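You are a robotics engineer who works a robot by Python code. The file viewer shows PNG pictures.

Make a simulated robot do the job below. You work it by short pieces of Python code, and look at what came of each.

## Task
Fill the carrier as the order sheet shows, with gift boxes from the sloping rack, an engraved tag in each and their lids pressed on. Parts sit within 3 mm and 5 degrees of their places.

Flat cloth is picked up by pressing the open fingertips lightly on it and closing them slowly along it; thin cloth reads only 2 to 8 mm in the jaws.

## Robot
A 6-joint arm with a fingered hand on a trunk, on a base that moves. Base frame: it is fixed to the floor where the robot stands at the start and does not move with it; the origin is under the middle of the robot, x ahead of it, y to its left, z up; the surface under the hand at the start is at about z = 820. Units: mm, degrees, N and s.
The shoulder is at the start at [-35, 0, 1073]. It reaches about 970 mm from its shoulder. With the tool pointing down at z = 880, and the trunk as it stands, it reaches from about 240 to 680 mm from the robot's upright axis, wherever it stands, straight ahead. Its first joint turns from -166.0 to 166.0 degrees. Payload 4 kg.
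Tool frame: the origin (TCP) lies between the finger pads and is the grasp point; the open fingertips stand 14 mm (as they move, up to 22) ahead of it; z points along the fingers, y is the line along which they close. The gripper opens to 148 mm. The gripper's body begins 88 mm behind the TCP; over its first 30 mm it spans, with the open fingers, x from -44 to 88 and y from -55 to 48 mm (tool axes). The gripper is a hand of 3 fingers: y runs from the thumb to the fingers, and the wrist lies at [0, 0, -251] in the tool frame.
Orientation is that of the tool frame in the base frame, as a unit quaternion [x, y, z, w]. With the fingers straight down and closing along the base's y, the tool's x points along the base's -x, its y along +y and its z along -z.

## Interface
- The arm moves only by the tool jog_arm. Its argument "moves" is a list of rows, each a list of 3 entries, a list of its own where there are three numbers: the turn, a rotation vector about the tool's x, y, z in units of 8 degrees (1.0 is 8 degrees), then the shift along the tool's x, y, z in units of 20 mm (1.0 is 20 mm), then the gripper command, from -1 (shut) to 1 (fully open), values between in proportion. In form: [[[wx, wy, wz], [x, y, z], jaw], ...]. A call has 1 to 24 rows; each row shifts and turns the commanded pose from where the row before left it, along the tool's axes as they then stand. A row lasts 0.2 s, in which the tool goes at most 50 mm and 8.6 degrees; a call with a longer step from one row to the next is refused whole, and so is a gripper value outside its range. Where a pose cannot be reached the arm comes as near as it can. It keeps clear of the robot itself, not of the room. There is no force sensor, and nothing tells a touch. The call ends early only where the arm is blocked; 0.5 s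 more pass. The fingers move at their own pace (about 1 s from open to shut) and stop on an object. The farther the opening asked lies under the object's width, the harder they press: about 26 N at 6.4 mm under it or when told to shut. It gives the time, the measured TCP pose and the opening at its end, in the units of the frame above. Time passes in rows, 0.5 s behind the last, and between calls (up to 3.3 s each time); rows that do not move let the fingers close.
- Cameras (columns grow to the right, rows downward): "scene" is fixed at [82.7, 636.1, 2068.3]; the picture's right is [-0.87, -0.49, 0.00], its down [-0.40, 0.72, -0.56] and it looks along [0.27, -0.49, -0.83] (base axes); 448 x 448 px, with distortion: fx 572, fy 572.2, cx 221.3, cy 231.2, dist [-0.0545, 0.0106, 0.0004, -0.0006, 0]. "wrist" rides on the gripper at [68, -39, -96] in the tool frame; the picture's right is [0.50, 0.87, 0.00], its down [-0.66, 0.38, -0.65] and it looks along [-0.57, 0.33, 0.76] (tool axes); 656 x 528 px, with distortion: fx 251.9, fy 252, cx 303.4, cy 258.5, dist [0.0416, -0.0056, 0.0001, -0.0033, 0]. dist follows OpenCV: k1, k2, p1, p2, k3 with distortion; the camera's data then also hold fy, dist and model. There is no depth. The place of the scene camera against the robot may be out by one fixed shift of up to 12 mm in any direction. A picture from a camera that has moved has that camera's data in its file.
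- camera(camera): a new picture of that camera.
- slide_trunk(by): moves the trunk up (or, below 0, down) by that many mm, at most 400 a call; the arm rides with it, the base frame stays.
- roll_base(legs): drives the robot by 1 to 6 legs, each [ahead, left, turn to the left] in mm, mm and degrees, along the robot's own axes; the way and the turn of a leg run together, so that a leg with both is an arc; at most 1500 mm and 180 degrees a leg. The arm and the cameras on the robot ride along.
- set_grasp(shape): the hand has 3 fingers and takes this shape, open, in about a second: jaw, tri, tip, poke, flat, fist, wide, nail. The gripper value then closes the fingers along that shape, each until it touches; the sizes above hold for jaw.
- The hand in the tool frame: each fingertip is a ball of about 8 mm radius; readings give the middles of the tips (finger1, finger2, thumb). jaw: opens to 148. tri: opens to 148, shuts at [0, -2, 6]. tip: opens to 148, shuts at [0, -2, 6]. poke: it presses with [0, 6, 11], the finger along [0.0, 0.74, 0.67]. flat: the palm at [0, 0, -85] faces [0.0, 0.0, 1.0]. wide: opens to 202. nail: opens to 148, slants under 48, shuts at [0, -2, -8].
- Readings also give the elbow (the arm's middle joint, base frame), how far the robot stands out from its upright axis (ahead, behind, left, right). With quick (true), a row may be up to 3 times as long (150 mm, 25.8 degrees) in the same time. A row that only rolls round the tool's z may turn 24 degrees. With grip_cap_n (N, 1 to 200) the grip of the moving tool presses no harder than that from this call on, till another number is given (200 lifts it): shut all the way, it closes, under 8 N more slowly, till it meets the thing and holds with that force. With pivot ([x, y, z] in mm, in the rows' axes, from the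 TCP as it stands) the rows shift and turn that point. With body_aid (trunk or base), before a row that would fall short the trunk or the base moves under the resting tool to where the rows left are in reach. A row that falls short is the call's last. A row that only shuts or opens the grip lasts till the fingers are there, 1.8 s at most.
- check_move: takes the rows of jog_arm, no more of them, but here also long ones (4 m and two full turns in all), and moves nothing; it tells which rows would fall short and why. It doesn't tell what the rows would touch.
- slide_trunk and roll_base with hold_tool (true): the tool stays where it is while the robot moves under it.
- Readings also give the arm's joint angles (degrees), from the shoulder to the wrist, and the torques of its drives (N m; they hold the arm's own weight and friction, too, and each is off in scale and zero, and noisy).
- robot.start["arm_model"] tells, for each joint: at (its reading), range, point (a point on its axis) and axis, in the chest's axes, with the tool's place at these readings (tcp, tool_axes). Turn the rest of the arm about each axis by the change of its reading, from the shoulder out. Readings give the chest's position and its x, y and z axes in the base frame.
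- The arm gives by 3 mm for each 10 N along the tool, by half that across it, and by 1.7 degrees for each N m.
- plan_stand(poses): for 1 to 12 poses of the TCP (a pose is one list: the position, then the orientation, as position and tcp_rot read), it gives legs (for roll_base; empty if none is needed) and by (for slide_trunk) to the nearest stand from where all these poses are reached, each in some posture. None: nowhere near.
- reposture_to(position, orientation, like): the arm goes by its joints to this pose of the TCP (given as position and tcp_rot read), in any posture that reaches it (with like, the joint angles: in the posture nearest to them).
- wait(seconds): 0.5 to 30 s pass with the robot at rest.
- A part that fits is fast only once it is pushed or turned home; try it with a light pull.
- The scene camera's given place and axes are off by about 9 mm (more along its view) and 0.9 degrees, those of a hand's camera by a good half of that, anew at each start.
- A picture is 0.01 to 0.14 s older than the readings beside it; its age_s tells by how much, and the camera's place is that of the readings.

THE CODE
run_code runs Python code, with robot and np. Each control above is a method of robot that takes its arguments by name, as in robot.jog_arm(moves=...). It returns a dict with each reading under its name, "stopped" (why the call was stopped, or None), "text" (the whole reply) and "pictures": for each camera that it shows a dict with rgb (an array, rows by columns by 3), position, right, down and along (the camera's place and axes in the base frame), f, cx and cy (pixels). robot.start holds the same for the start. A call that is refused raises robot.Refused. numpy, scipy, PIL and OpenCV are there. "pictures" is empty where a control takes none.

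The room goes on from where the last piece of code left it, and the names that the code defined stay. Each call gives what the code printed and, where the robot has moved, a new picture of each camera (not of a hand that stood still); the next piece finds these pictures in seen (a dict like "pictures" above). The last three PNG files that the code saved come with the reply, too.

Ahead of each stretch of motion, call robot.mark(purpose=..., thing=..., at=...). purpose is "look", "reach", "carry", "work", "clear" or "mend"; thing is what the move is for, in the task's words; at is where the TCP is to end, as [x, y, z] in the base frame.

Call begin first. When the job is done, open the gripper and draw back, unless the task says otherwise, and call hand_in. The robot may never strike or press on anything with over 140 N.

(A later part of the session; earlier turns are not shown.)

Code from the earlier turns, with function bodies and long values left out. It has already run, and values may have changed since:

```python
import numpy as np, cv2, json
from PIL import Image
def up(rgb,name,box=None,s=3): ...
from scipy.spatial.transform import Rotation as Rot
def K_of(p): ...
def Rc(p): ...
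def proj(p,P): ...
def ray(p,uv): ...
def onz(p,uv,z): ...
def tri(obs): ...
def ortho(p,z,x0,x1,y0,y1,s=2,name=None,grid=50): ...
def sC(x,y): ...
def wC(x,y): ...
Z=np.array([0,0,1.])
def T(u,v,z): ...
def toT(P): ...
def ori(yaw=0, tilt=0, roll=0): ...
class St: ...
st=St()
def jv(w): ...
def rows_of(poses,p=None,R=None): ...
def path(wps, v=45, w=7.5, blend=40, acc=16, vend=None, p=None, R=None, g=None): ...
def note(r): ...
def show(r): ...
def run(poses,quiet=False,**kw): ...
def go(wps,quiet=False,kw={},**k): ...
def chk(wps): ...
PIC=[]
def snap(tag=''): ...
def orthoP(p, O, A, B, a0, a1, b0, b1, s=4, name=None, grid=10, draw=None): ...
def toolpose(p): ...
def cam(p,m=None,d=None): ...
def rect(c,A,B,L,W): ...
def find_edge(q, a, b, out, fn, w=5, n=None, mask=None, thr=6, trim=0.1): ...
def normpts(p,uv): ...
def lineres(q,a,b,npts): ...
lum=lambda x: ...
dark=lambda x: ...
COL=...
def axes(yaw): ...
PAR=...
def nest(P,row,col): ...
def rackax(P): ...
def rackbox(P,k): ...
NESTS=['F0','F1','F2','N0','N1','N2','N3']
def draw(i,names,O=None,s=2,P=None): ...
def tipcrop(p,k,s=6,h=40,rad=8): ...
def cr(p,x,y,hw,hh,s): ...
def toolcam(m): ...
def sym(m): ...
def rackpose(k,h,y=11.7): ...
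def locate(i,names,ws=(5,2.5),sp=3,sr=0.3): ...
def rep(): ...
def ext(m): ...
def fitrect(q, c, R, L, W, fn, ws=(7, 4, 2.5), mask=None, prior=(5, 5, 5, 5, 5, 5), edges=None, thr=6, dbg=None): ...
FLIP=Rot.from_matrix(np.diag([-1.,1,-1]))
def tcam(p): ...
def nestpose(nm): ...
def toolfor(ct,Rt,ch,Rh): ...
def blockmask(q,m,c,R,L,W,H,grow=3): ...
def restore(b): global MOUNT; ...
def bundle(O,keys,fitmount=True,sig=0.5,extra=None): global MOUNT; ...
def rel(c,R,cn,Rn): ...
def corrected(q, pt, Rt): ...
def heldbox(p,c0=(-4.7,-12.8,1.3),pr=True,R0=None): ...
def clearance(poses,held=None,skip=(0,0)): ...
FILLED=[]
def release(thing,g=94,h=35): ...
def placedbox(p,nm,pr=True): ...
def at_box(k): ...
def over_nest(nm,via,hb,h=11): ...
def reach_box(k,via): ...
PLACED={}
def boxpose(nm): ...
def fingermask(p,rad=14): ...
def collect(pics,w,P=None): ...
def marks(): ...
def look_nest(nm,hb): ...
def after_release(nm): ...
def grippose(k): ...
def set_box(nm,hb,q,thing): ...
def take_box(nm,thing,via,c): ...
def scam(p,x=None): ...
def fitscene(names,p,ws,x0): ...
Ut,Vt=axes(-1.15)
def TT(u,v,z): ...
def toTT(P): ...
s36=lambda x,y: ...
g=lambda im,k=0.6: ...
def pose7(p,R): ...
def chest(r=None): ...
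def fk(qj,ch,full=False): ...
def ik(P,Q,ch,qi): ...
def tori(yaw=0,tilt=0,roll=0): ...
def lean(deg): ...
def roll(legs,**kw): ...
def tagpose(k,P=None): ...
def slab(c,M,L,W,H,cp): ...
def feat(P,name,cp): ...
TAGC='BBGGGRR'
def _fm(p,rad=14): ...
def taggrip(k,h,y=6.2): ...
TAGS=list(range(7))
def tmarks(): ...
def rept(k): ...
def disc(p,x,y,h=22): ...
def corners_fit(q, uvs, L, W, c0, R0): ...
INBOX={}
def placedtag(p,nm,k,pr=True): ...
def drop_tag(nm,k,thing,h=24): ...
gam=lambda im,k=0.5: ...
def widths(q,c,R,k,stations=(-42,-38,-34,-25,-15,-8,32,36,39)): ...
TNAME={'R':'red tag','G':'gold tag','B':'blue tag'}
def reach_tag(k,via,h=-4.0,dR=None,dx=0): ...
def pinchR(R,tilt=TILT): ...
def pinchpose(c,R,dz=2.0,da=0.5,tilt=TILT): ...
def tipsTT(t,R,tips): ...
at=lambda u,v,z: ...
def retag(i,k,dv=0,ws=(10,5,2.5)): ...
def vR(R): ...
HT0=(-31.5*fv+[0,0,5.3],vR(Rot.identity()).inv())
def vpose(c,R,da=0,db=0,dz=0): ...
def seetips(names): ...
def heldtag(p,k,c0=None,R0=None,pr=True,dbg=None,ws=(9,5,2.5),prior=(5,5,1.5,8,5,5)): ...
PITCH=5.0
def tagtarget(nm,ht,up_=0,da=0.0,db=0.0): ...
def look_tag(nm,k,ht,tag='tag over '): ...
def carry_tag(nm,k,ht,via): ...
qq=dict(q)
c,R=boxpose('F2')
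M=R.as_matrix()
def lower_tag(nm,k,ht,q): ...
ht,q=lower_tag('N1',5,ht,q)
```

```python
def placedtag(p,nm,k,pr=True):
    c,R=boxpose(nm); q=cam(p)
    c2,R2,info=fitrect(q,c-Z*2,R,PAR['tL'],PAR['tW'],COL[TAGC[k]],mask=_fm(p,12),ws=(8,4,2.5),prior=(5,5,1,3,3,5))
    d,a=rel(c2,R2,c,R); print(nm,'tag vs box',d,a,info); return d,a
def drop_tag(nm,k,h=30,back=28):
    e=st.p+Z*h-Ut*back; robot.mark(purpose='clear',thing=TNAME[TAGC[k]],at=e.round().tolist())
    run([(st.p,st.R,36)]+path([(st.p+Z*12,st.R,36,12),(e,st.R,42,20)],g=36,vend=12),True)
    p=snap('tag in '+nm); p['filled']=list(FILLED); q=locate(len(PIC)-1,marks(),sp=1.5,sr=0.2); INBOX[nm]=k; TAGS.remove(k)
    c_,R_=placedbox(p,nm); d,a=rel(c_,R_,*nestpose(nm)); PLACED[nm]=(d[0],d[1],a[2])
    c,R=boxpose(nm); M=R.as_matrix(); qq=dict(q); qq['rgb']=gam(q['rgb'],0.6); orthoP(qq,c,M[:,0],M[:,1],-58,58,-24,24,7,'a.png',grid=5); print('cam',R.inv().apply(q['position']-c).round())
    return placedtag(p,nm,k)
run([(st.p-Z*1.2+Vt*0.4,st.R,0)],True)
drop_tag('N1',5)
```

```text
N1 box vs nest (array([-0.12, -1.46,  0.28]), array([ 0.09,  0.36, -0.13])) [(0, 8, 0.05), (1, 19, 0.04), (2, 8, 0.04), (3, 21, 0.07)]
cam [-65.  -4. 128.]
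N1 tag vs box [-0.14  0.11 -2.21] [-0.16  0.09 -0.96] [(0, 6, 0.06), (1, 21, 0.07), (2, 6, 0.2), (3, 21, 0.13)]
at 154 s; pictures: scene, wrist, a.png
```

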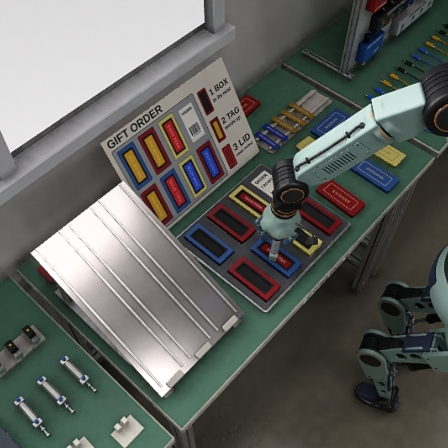

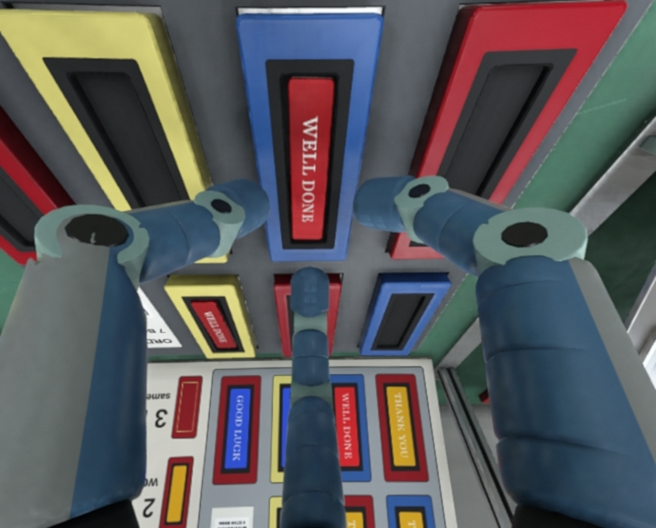

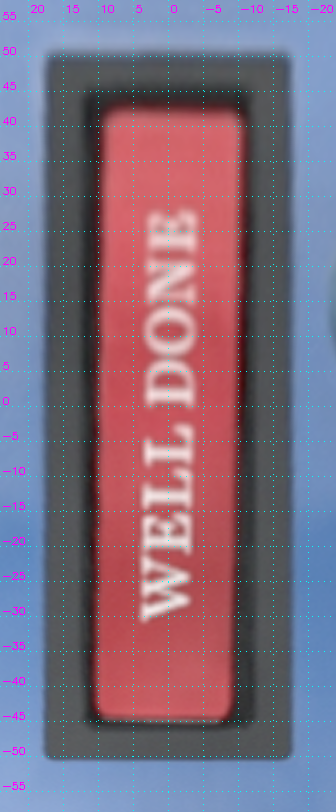

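```python
c,R=boxpose('F2'); Rn_=vR(R*Rot.from_euler('y',10,degrees=True)); tip=np.array(st.last['fingertips'][1])
def tipat(a,z,b=-0.5): return c+R.apply([a,b,z+7.5])-Rn_.apply(tip)
robot.mark(purpose='mend',thing='red tag in the far yellow box',at=tipat(30,-2).round().tolist())
g0=st.g
go([(tipat(15,26),Rn_,g0),(tipat(27,6),Rn_,g0,10)],True,blend=15)
p=snap('nudge'); p['filled']=list(FILLED); q=locate(len(PIC)-1,marks(),sp=1.5,sr=0.2); e=q['t']-st.p; print(e.round(2),st.last['fingertips'],st.last['joint torques']); tip=np.array(st.last['fingertips'][1])
run([(tipat(27,1.5)-e,Rn_,g0),(tipat(27,-1)-e,Rn_,g0),(tipat(27,-2.8)-e,Rn_,g0),(tipat(28.3,-3)-e,Rn_,g0),(tipat(30,-3.3)-e,Rn_,g0)])
p=snap('nudged'); p['filled']=list(FILLED); q=locate(len(PIC)-1,marks(),sp=1.5,sr=0.2); print((q['t']-st.p).round(2)); M=R.as_matrix(); qq=dict(q); qq['rgb']=gam(q['rgb'],0.6); orthoP(qq,c,M[:,0],M[:,1],-58,58,-24,24,7,'a.png',grid=5); print('cam',R.inv().apply(q['position']-c).round()); placedtag(p,'F2',6)
```

```text
[-1.23  0.61 -1.01] [[25.2, 13.9, 5.6], [-24.6, 15.8, 6.1], [0.4, -29.0, 5.8]] [-0.18, -22.18, -0.03, -6.2, 0.1, 0.16, 0.01]
t 157.1 stop None uvz [ 491.6 -115.8  862.5] err [-0.3 -0.5 -0.3] [ 0.04 -0.05 -0.04] w 43.2 tips [[25.2, 13.9, 5.6], [-23.6, 14.1, 5.3], [0.4, -29.0, 5.8]] q [-7.7, 43.7, 0.0, 69.6, 2.5, 66.4, -39.9] tq [-0.29, -20.48, 0.09, -5.56, 0.08, 0.1, 0.02]
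[-1.15  0.17  0.1 ]
cam [-48.  -5. 114.]
F2 tag vs box [-1.58 -0.51 -1.01] [0.41 1.8  0.4 ] [(1, 18, 0.16), (2, 6, 0.08), (3, 19, 0.16)]
at 157 s; pictures: scene, wrist, a.png
```

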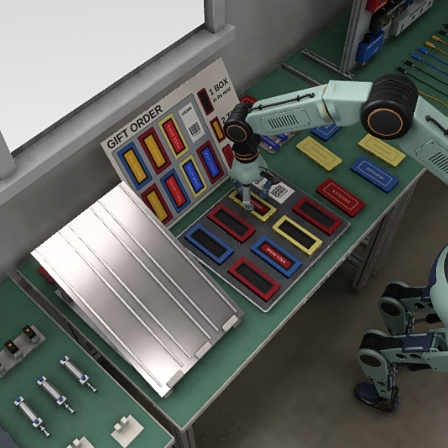

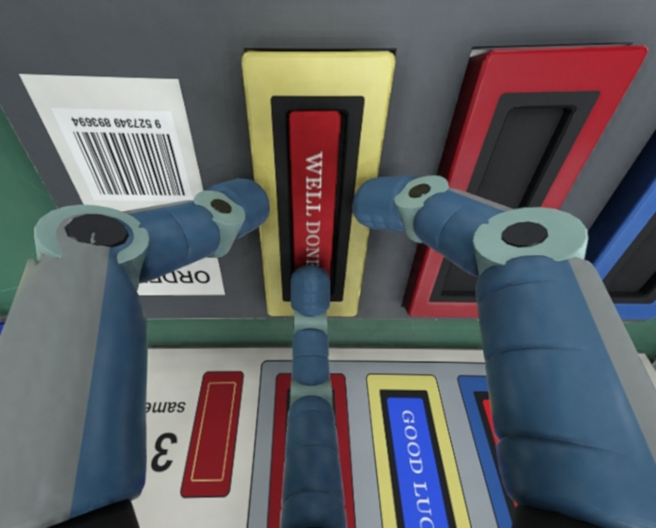

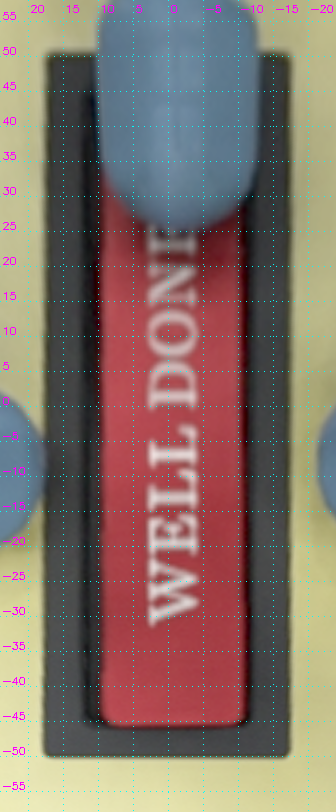

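```python
def lookF2():
    p=snap('nudged'); p['filled']=list(FILLED); q=locate(len(PIC)-1,[m for m in marks() if m!='pF2'],sp=1.5,sr=0.2); c_,R_=placedbox(p,'F2'); d,a=rel(c_,R_,*nestpose('F2')); PLACED['F2']=(d[0],d[1],a[2])
    c,R=boxpose('F2'); M=R.as_matrix(); qq=dict(q); qq['rgb']=gam(q['rgb'],0.6); orthoP(qq,c,M[:,0],M[:,1],-58,58,-24,24,7,'a.png',grid=5); placedtag(p,'F2',6); print(widths(q,c,R,6,(-42,-36,-20,10,18)))
run([(st.p+Ut*1.3,st.R,g0),(st.p+Ut*2.6,st.R,g0)]); lookF2()
```

```text
t 157.8 stop None uvz [ 493.5 -116.4  861.9] err [-1.1 -0.9 -0.9] [-0.1  -0.11 -0.03] w 42.1 tips [[25.2, 13.9, 5.6], [-23.4, 13.8, 6.0], [0.4, -29.0, 5.8]] q [-7.7, 44.0, 0.0, 68.9, 2.5, 66.7, -39.9] tq [-0.12, -19.58, 0.19, -5.65, 0.01, 0.07, 0.02]
F2 box vs nest (array([ 0.91, -0.66, -0.1 ]), array([0.23, 0.17, 0.05])) [(1, 20, 0.06), (2, 8, 0.03), (3, 16, 0.06)]
F2 tag vs box [-1.91 -0.64 -1.07] [0.36 1.85 0.54] [(1, 18, 0.13), (2, 6, 0.09), (3, 20, 0.16)]
[(-42, np.float64(-10.9), np.float64(9.2), np.float64(20.1)), (-36, np.float64(-10.85), np.float64(9.05), np.float64(19.9)), (-20, np.float64(-10.75), np.float64(9.25), np.float64(20.0)), (10, np.float64(-10.4), np.float64(9.2), np.float64(19.6)), (18, np.float64(-10.45), np.float64(9.5), np.float64(19.95))]
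at 158 s; pictures: scene, wrist, a.png
```

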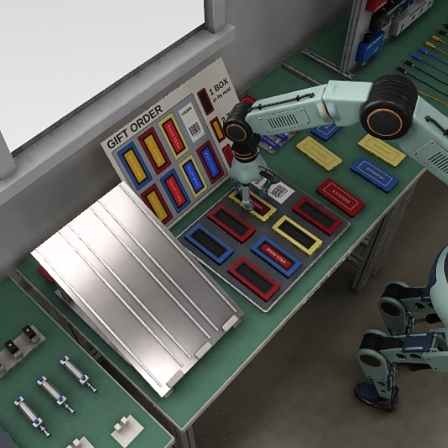

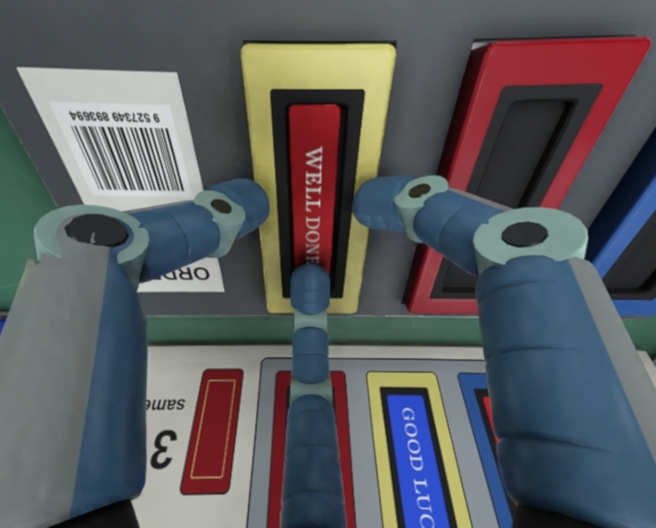

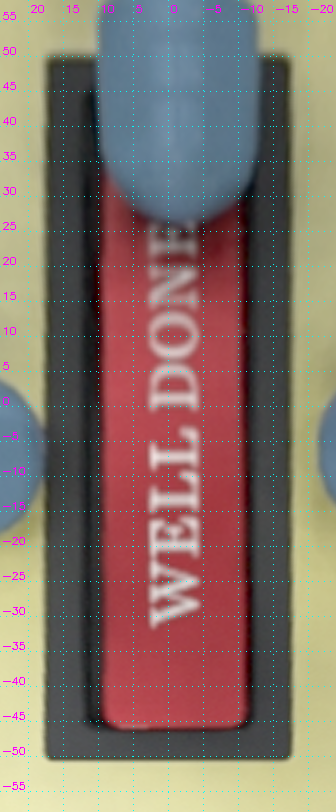

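```python
c,R=boxpose('F2'); tip=np.array([-24.6,14.8,6.0]); e=np.array([-1.2,0.4,-1.0])
robot.mark(purpose='mend',thing='red tag in the far yellow box',at=tipat(-48,0.5).round().tolist())
go([(tipat(30,12)-e,Rn_,g0,10),(tipat(-56,12)-e,Rn_,g0,30),(tipat(-56,1.0)-e,Rn_,g0,5)],True,blend=6,vend=2)
p=snap('nudge'); p['filled']=list(FILLED); q=locate(len(PIC)-1,marks(),sp=1.5,sr=0.2); tip=np.array(st.last['fingertips'][1]); x=R.inv().apply(q['t']+q['R'].apply(tip)-c)-[0,0,7.5]; print('tip',x.round(2),tip,st.last['joint torques'])
p0=st.p-Z*(x[2]-0.4)
run([(p0+Ut*d,Rn_,g0) for d in (2,4.5,6.5,8.3)]); lookF2()
```

```text
tip [-54.21  -1.24   1.77] [-26.5  15.2   5.5] [-0.66, -19.26, -0.06, -5.58, 0.14, 0.17, 0.02]
t 160.7 stop None uvz [ 414.6 -112.8  866.2] err [-0.4 -0.2  0.6] [-0.02  0.1  -0.03] w 43.8 tips [[25.2, 13.9, 5.6], [-24.4, 14.4, 5.6], [0.4, -29.0, 5.8]] q [-10.8, 33.8, 0.0, 89.6, 2.7, 56.3, -37.3] tq [-0.37, -19.24, 0.08, -5.81, 0.13, 0.18, 0.02]
F2 box vs nest (array([ 0.  , -1.18, -0.25]), array([-0.07,  0.72,  0.17])) [(1, 6, 0.06), (3, 7, 0.04)]
F2 tag vs box [ 0.  0. -2.] [0. 0. 0.] []
[(-42, np.float64(-11.05), np.float64(9.95), np.float64(21.0)), (-36, np.float64(-11.75), np.float64(11.05), np.float64(22.8)), (-20, np.float64(-12.05), np.float64(11.6), np.float64(23.65)), (10, np.float64(-11.85), np.float64(12.3), np.float64(24.15)), (18, np.float64(-12.2), np.float64(13.15), np.float64(25.35))]
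at 161 s; pictures: scene, wrist, a.png
```

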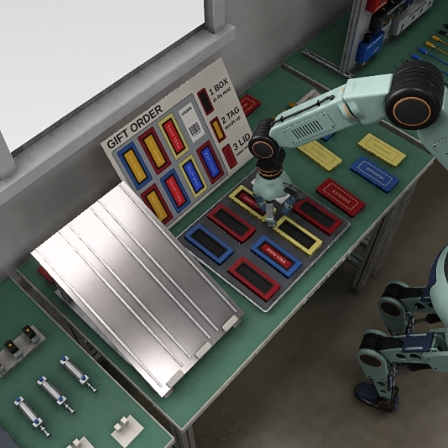

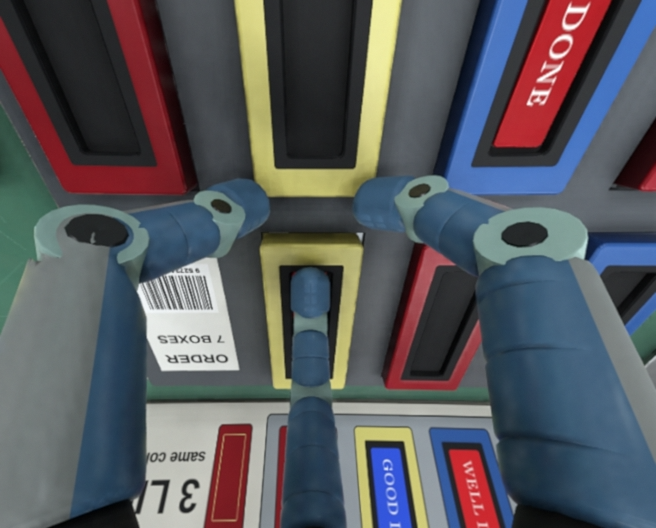

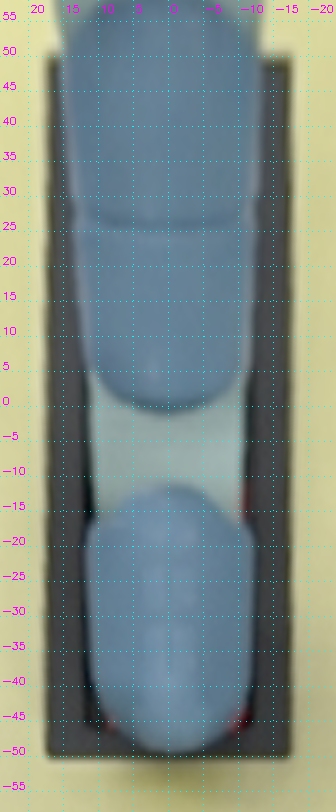

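```python
PLACED['F2']=(0.9,-0.9,0.05)
robot.mark(purpose='reach',thing='gold tag',at=vpose(*tagpose(4))[0].round().tolist())
go([(st.p+Z*16-Ut*1,Rn_,g0,12),(TT(455,-170,885),vR(tagpose(4)[1]),g0,25)],True,blend=8,vend=12); lookF2()
```

```text
F2 box vs nest (array([ 0.65, -0.94, -0.49]), array([-0.22,  0.21, -0.12])) [(0, 8, 0.03), (1, 9, 0.05), (2, 8, 0.1)]
F2 tag vs box [-0.87 -0.8  -2.05] [-0.25  0.31  0.45] [(0, 6, 0.11), (1, 7, 0.05)]
[(-42, np.float64(-15.35), np.float64(7.65), np.float64(23.0)), (-36, np.float64(-6.05), np.float64(10.1), np.float64(16.15)), (-20, np.float64(-10.05), np.float64(13.9), np.float64(23.95)), (10, np.float64(-11.45), np.float64(8.05), np.float64(19.5)), (18, np.float64(-11.45), np.float64(8.05), np.float64(19.5))]
at 162 s; pictures: scene, wrist, a.png
```

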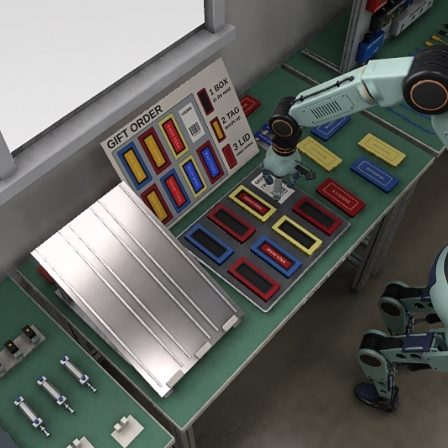

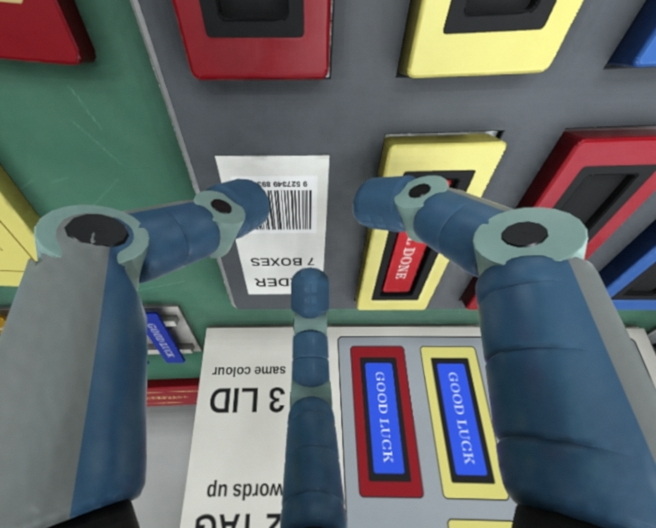

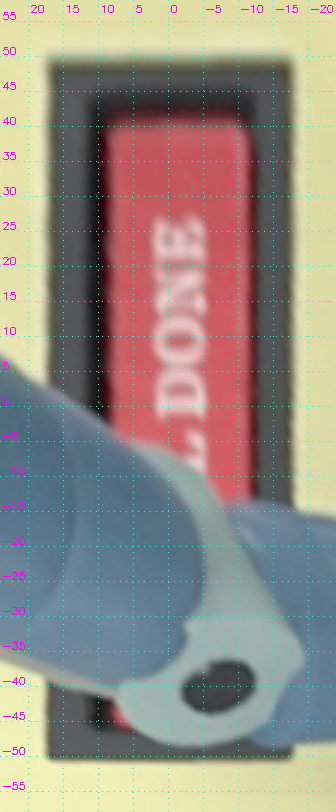

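```python
PLACED['F2']=(0.7,-0.9,0.05)
OFF=np.array([-0.9,-0.6,0.3])
def reach_v(k,via,side=4.0,roll=0):
    c,R=tagpose(k); far=PAR['tu%d'%k]+44; u0=PAR['railu']+27.0; r=max(far+7.5+2.2-u0,26.5); g=2*r-16
    db=-max(0.866*r-21.0,0) if side else 0
    pp,RR=vpose(c,R,u0-PAR['tu%d'%k]-31.5,db); pp=pp-OFF; RR=Rot.from_rotvec(Ut*roll,degrees=True)*RR; print('opening',round(g,1),'side',round(db,1))
    ps=path([(a,b,g) for a,b in via]+[(pp+Z*45,RR,g),(pp+Z*10,RR,g,16),(pp,RR,g,5)],blend=35,vend=2)
    t_=robot.check_move(moves=rows_of(ps[:24]))['text']; assert t_.startswith('every row'),t_
    robot.mark(purpose='reach',thing=TNAME[TAGC[k]],at=pp.round().tolist()); run(ps,True)
    p,q=seetips(tmarks()); retag(len(PIC)-1,k,ws=(6,2.5)); up(p['rgb'],'a.png',(160,0,470,330),3.0); return q
q=reach_v(4,[(TT(520,-330,890),vR(tagpose(4)[1]))])
```

```text
opening 41.4 side -3.9
[[ 627.7 -461.2   -0.2]
 [ 670.6 -486.1   -0.2]
 [ 627.1 -510.8   -0.3]] TCP [ 642.28 -486.02    5.42] true-cmd [-0.97 -1.04  0.42]
4 [ 617.32 -481.54  835.71] -0.32 [(1, 22, 0.48), (2, 6, 0.14), (3, 17, 0.26)]
at 165 s; pictures: scene, wrist, a.png
```

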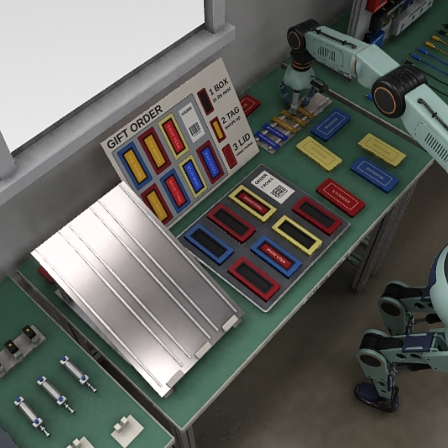

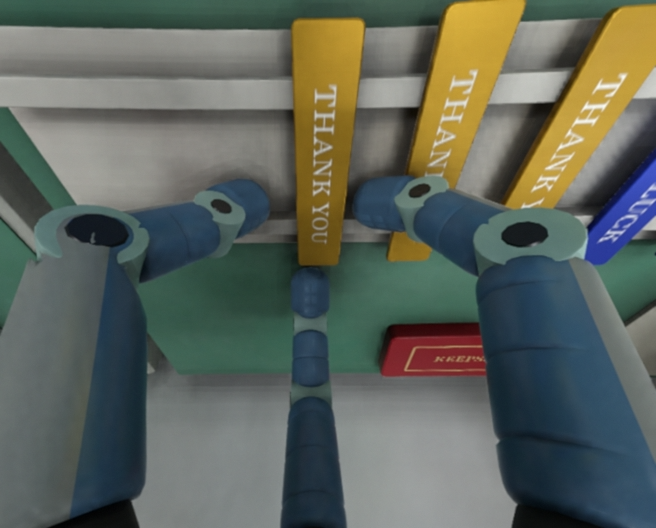

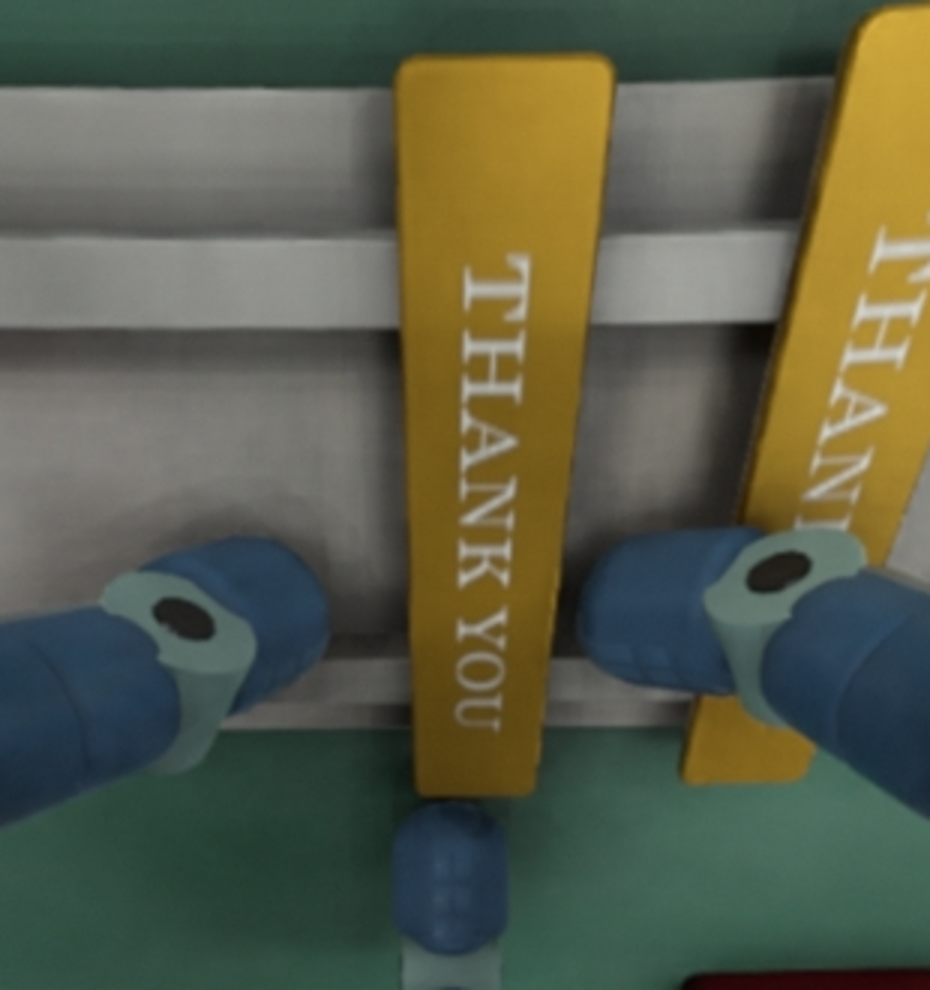

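```python
def take_v(k,q,nm,thing):
    c,R=tagpose(k); now=toTT(q['t']); uT=PAR['railu']+21.5; vT=PAR['tv%d'%k]+(uT-PAR['tu%d'%k])*np.tan(np.radians(PAR['ty%d'%k]))
    d=TT(uT-now[0],0,PAR['tz']+4.7-now[2]); s=Vt*(vT-0.8-now[1]); p0=st.p.copy()
    r=run([(p0+d*0.55+s*0.3,st.R,st.g),(p0+d+s,st.R,st.g),(p0+d+s,st.R,0)],True,grip_cap_n=5); print(r['grip_width'],r['fingertips'])
    p=snap('tag grip'); up(p['rgb'],'a.png',(160,0,470,330),3.0); ht=heldtag(p,k,HT0[0]+HT0[1].apply([-1.5,0,-0.5]))
    d_,a_=rel(*ht,*HT0); assert abs(d_[2])<2.2 and abs(a_[0])<6 and abs(a_[1])<4
    robot.mark(purpose='carry',thing=thing,at=(boxpose(nm)[0]+Ut*32+Z*12).round().tolist())
    r=run([(st.p+Z*z,st.R,0) for z in (2,7,14)],True); print(r['grip_width'],r['fingertips'])
    p=snap('tag lift'); up(p['rgb'],'a.png',(160,0,470,330),3.0); ht=heldtag(p,k,*ht); d_,a_=rel(*ht,*HT0); assert abs(d_[2])<3.5
    return ht
ht=take_v(4,q,'F0','gold tag into the far blue box')
```

```text
22.5 [[14.8, 8.5, 6.8], [-14.3, 8.4, 5.5], [0.0, -19.7, 6.2]]
tag vs nominal hold (array([0.79, 0.18, 0.46]), array([-0.16, -0.6 , -0.17])) [(0, 6, 0.1), (1, 15, 0.22), (3, 13, 0.07)]
22.3 [[14.8, 8.5, 6.8], [-14.3, 8.4, 5.5], [0.0, -19.7, 6.2]]
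tag vs nominal hold (array([-0.06,  0.23, -0.66]), array([-0.56, -3.31, -0.46])) [(0, 6, 0.21), (1, 15, 0.15), (3, 14, 0.11)]
at 169 s; pictures: scene, wrist, a.png
```

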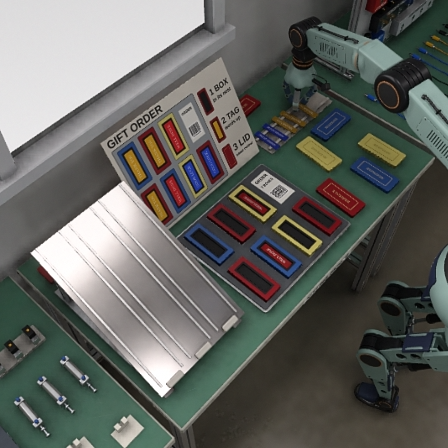

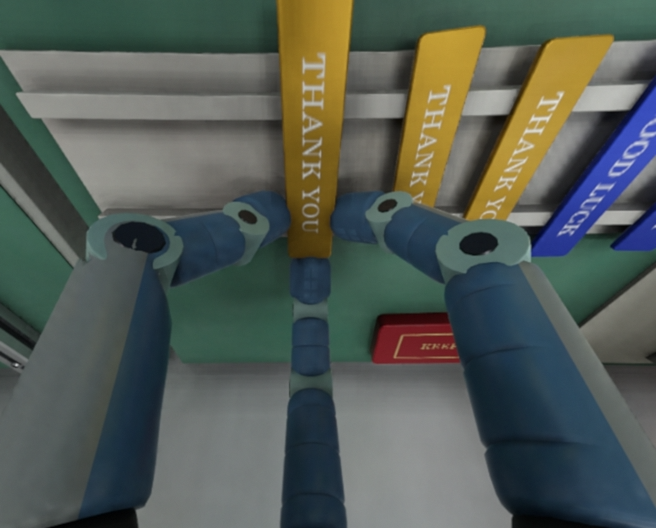

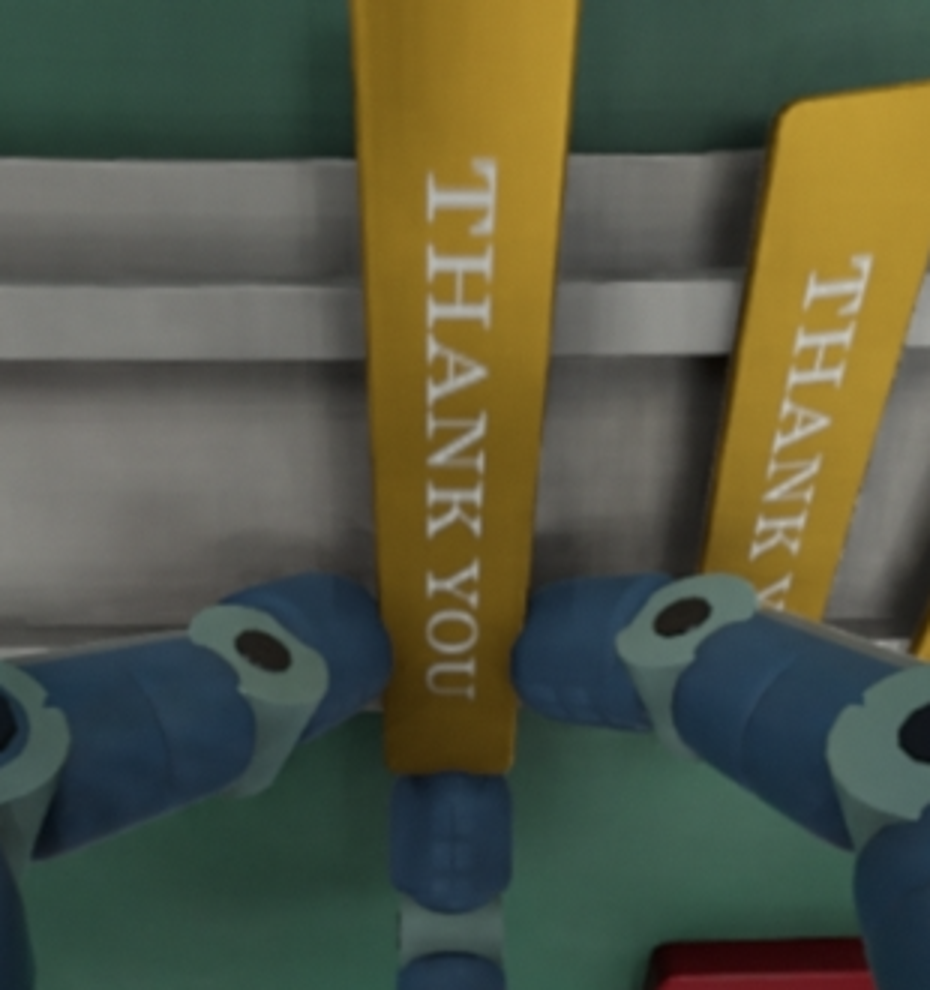

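```python
RV=vR(boxpose('F1')[1])
ht,q=carry_tag('F0',4,ht,[(TT(610,-460,882),RV,0,30),(TT(525,-310,892),RV,0)])
ht,q=lower_tag('F0',4,ht,q); up(PIC[-1]['rgb'],'a.png',(160,0,470,330),3.0)
```

```text
tag vs nominal hold (array([-0.06,  0.23, -0.66]), array([-0.56, -3.31, -0.46])) []
Traceback (most recent call last):
  File "code97", line 3, in <module>
    ht,q=carry_tag('F0',4,ht,[(TT(610,-460,882),RV,0,30),(TT(525,-310,892),RV,0)])
         ~~~~~~~~~^^^^^^^^^^^^^^^^^^^^^^^^^^^^^^^^^^^^^^^^^^^^^^^^^^^^^^^^^^^^^^^^
  File "code87", line 14, in carry_tag
    return look_tag(nm,k,ht)
  File "code87", line 8, in look_tag
    p=snap(tag+nm); ht=heldtag(p,k,ht[0],ht[1],ws=(5,2.5),prior=(3,3,0.7,3,1.5,3)); p['held']=ht+(88,21,3); p['filled']=list(FILLED)
                       ~~~~~~~^^^^^^^^^^^^^^^^^^^^^^^^^^^^^^^^^^^^^^^^^^^^^^^^^^^^
  File "code86", line 8, in heldtag
    assert len(info)>=3 and max(e for _,_,e in info)<0.5,'bad fit'
           ^^^^^^^^^^^^^^^^^^^^^^^^^^^^^^^^^^^^^^^^^^^^^
AssertionError: bad fit
at 173 s; pictures: scene, wrist
```

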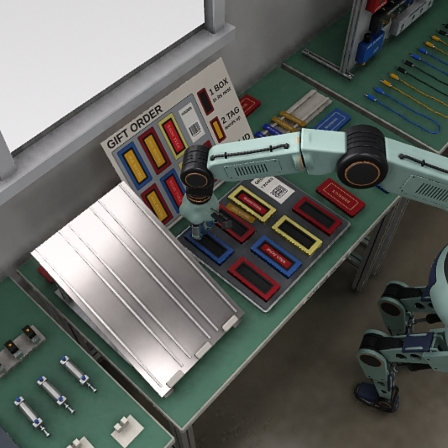

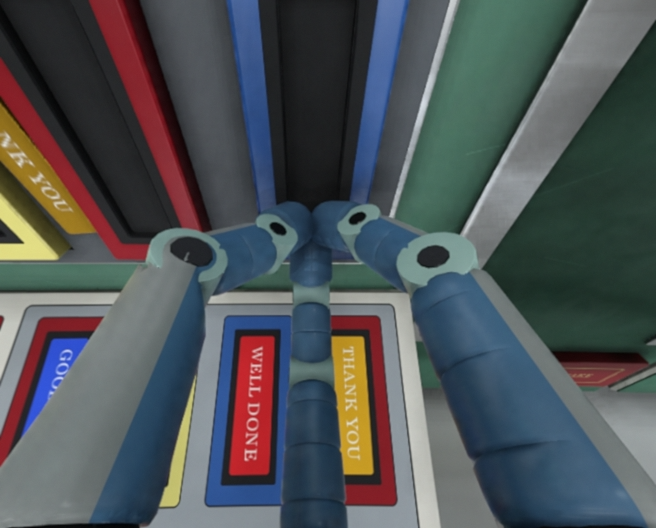

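```python
iF=len(PIC)-1; p=PIC[iF]; p['filled']=list(FILLED); q=locate(iF,marks(),sp=1.5,sr=0.2); print((q['t']-st.p).round(2),st.last['fingertips'])
sc3=dict(seen['scene']); zc=PAR['cz']
Image.fromarray(np.hstack([orthoP(x,Z*(zc+3),Ut,Vt,380,620,-160,20,4,grid=10) for x in (q,scam(sc3))])).save('a.png')
up(sc3['rgb'],'b.png',(200,180,290,250),12); up(p['rgb'],'c.png',(0,60,220,300),4.5)
for nm in NESTS: print(nm,toTT(boxpose(nm)[0]).round(1))
```

```text
[-2.04 -1.36 -0.24] [[5.9, 3.5, 6.6], [-6.8, 3.1, 6.0], [0.3, -7.5, 7.1]]
F0 [489.5  69.1 846.5]
F1 [490.4 -17.4 846.5]
F2 [ 490.7 -103.1  846.5]
N0 [336.9  68.1 846.5]
N1 [337.9 -17.8 846.5]
N2 [ 338.3 -102.9  846.5]
N3 [ 337.8 -188.7  846.5]
at 173 s; pictures: a.png, b.png, c.png
```

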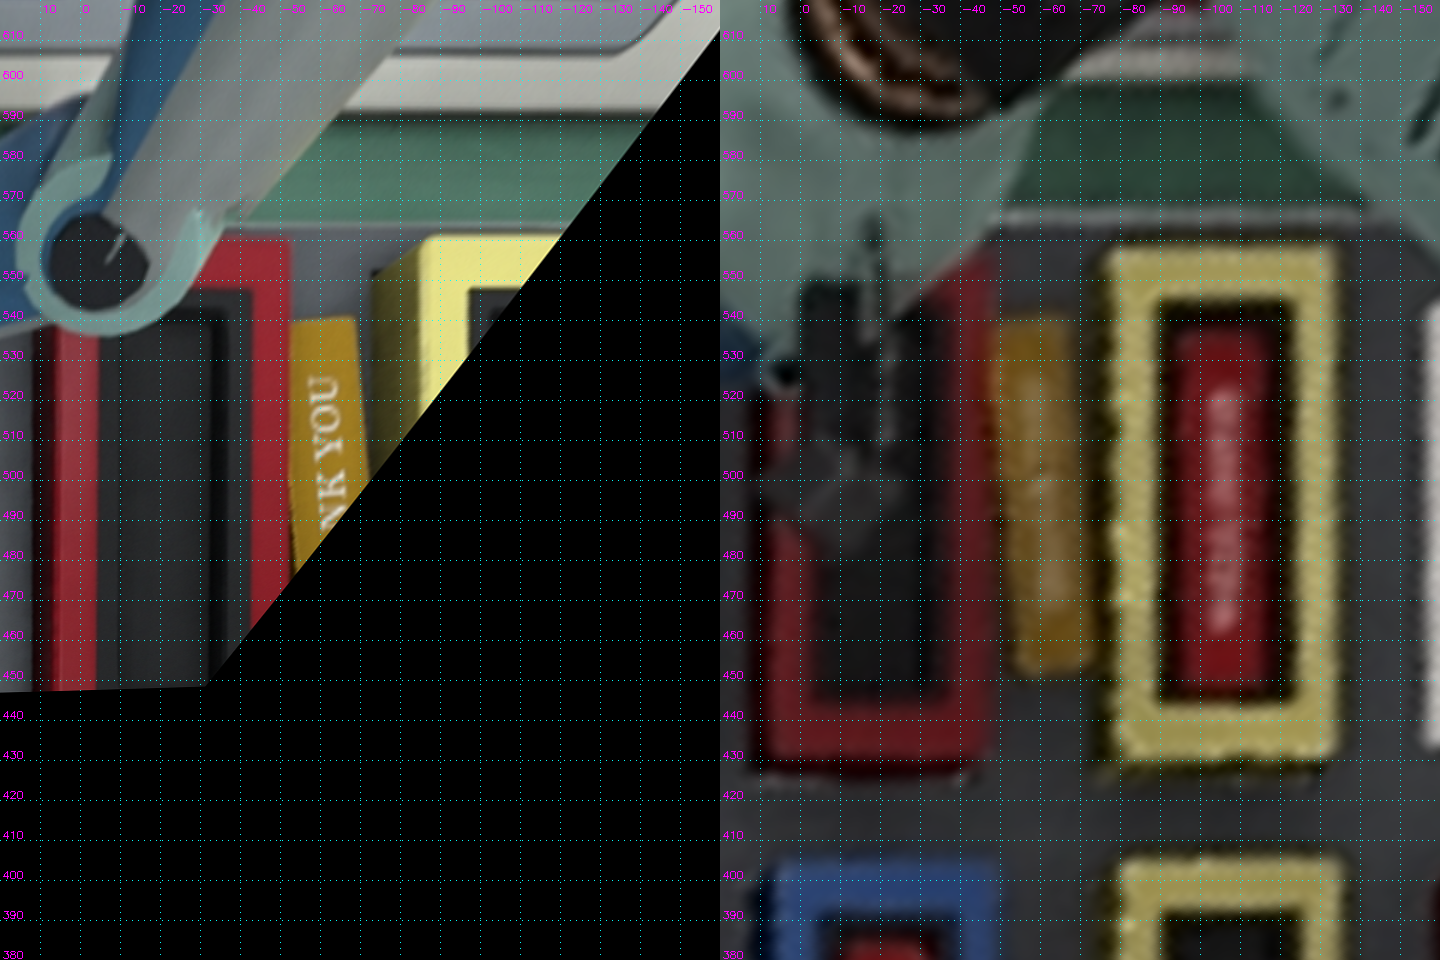

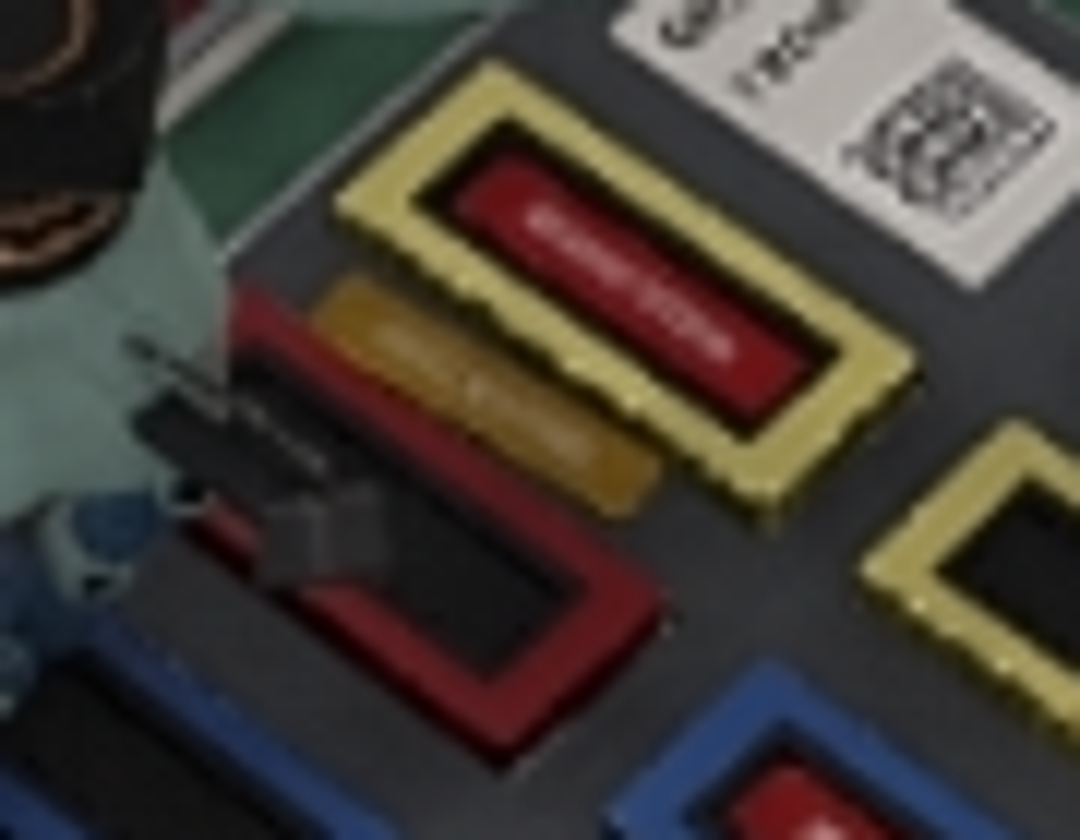

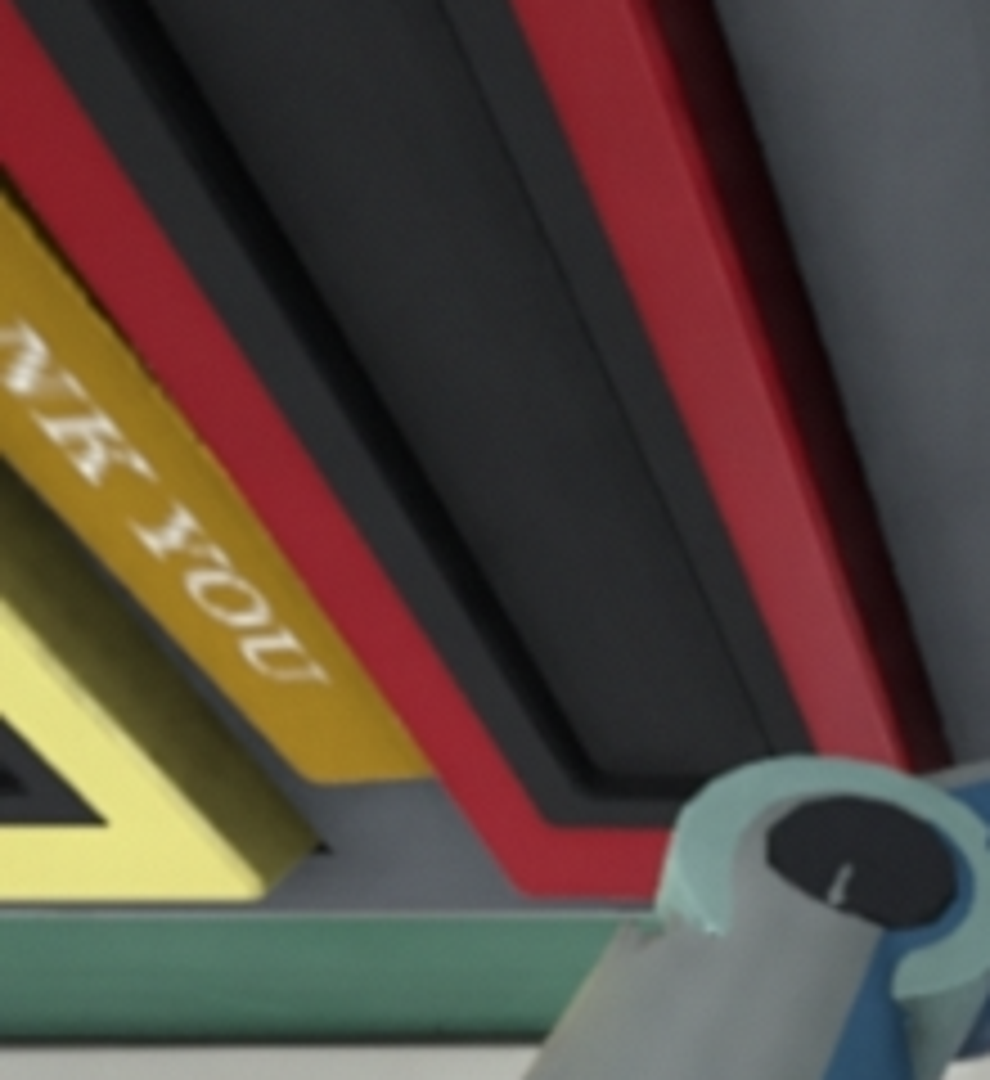

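```python
Rp=vR(boxpose('F1')[1]*Rot.from_euler('y',12,degrees=True)); tipv=np.array([-52,30,6.]); zc=PAR['cz']
def f2at(u,v,z): return TT(u,v,zc+z+7.5)-Rp.apply(tipv)
OFFC=np.array([-1.5,-0.6,-0.8])
robot.mark(purpose='mend',thing='fallen gold tag',at=f2at(552,-63,0).round().tolist())
go([(st.p+Z*14-Vt*25-Ut*10,st.R,40),(f2at(552,-61.5,32)-OFFC,Rp,104),(f2at(552,-61.5,15)-OFFC,Rp,104,10)],True,blend=14)
FT=[TT(497,-62,zc+3),boxpose('F1')[1]*Rot.from_euler('z',4.3,degrees=True)]
def look_push(du=0,ws=(8,4,2.5)):
    p=snap('push'); p['filled']=list(FILLED); q=locate(len(PIC)-1,marks(),sp=1.5,sr=0.2); tip=np.array(st.last['fingertips'][1])
    c_,R_,info=fitrect(q,FT[0]+Ut*du,FT[1],88,20,COL['G'],mask=_fm(p,11),prior=(6,5,0.1,0.1,0.1,5),ws=ws); FT[:]=[c_,R_]
    x=toTT(q['t']+q['R'].apply(tip))-[0,0,zc+7.5]
    print('tag',toTT(c_).round(1),'yaw',(Rot.from_matrix(np.c_[Ut,Vt,Z]).inv()*R_).as_rotvec(degrees=True)[2].round(1),info,'tip',x.round(1),'true-cmd',(q['t']-st.p).round(1),st.last['joint torques'])
    u=toTT(c_)[0]; orthoP(q,Z*(zc+3),Ut,Vt,u-80,u+70,-110,-10,6,'a.png',grid=10); return x,q
x,q=look_push()
```

```text
tag [496.3 -61.6 838.1] yaw 5.0 [(0, 6, 0.13), (1, 21, 0.22), (2, 6, 0.14), (3, 21, 0.24)] tip [551.3 -62.7  14.2] true-cmd [-1.8 -1.7 -0.9] [-0.85, -22.81, 0.15, -6.34, 0.07, 0.14, 0.08]
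at 175 s; pictures: scene, wrist, a.png
```

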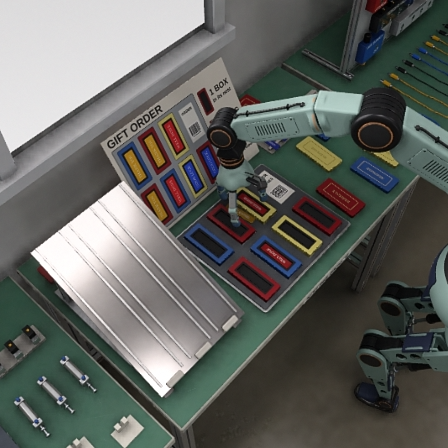

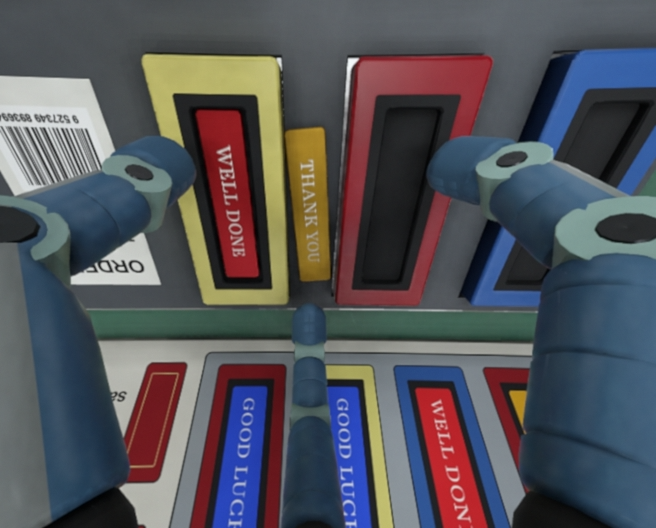

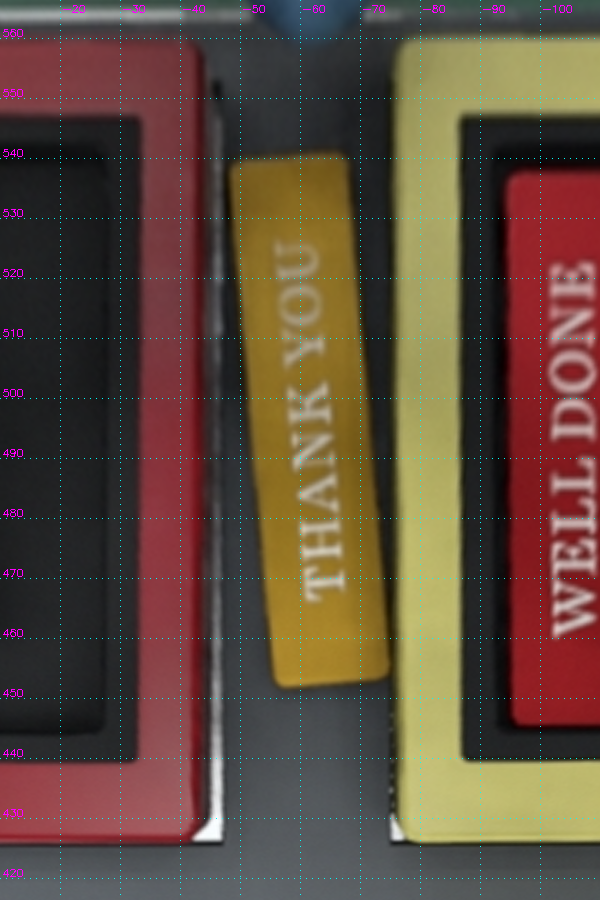

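```python
import inspect, time
print(toTT(st.p), st.g, FT[0], TAGS, FILLED)
```

```text
[495.8420579  -60.57289044 876.76508056] 104.0 [ 467.76269629 -176.93997992  838.10221611] [0, 1, 2, 3, 4] ['F2', 'F1', 'F0', 'N3', 'N2', 'N1', 'N0']
at 175 s; pictures: none, as the robot has not moved
```

```python
print(COL.keys(), HT0, OFF, PITCH, FLIP.as_rotvec(degrees=True))
print(st.last.keys())
x,q=look_push()
```

```text
dict_keys(['r', 'b', 'y', 'g', 'R', 'G', 'B']) (array([ 27.2798001, -15.75     ,   5.3      ]), Rotation.from_matrix(array([[-0.8660254,  0.5      ,  0.       ],
                            [ 0.5      ,  0.8660254,  0.       ],
                            [ 0.       ,  0.       , -1.       ]]))) [-0.9 -0.6  0.3] 5.0 [  0. 180.   0.]
dict_keys(['stopped', 'text', 't', 'position', 'tcp_rot', 'grip_width', 'shape', 'fingertips', 'joint angles', 'joint torques', 'elbow', "joints allow a turn about the tool's z of", 'trunk travel left (down, up)', 'robot x, y, heading', 'stands out', 'chest position', 'chest axes', 'pictures'])
tag [496.3 -61.6 838.1] yaw 5.0 [(0, 6, 0.11), (1, 22, 0.2), (2, 6, 0.14), (3, 22, 0.24)] tip [551.3 -62.7  14.2] true-cmd [-1.8 -1.7 -0.9] [-0.85, -22.81, 0.15, -6.34, 0.07, 0.14, 0.08]
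at 175 s; pictures: a.png
```

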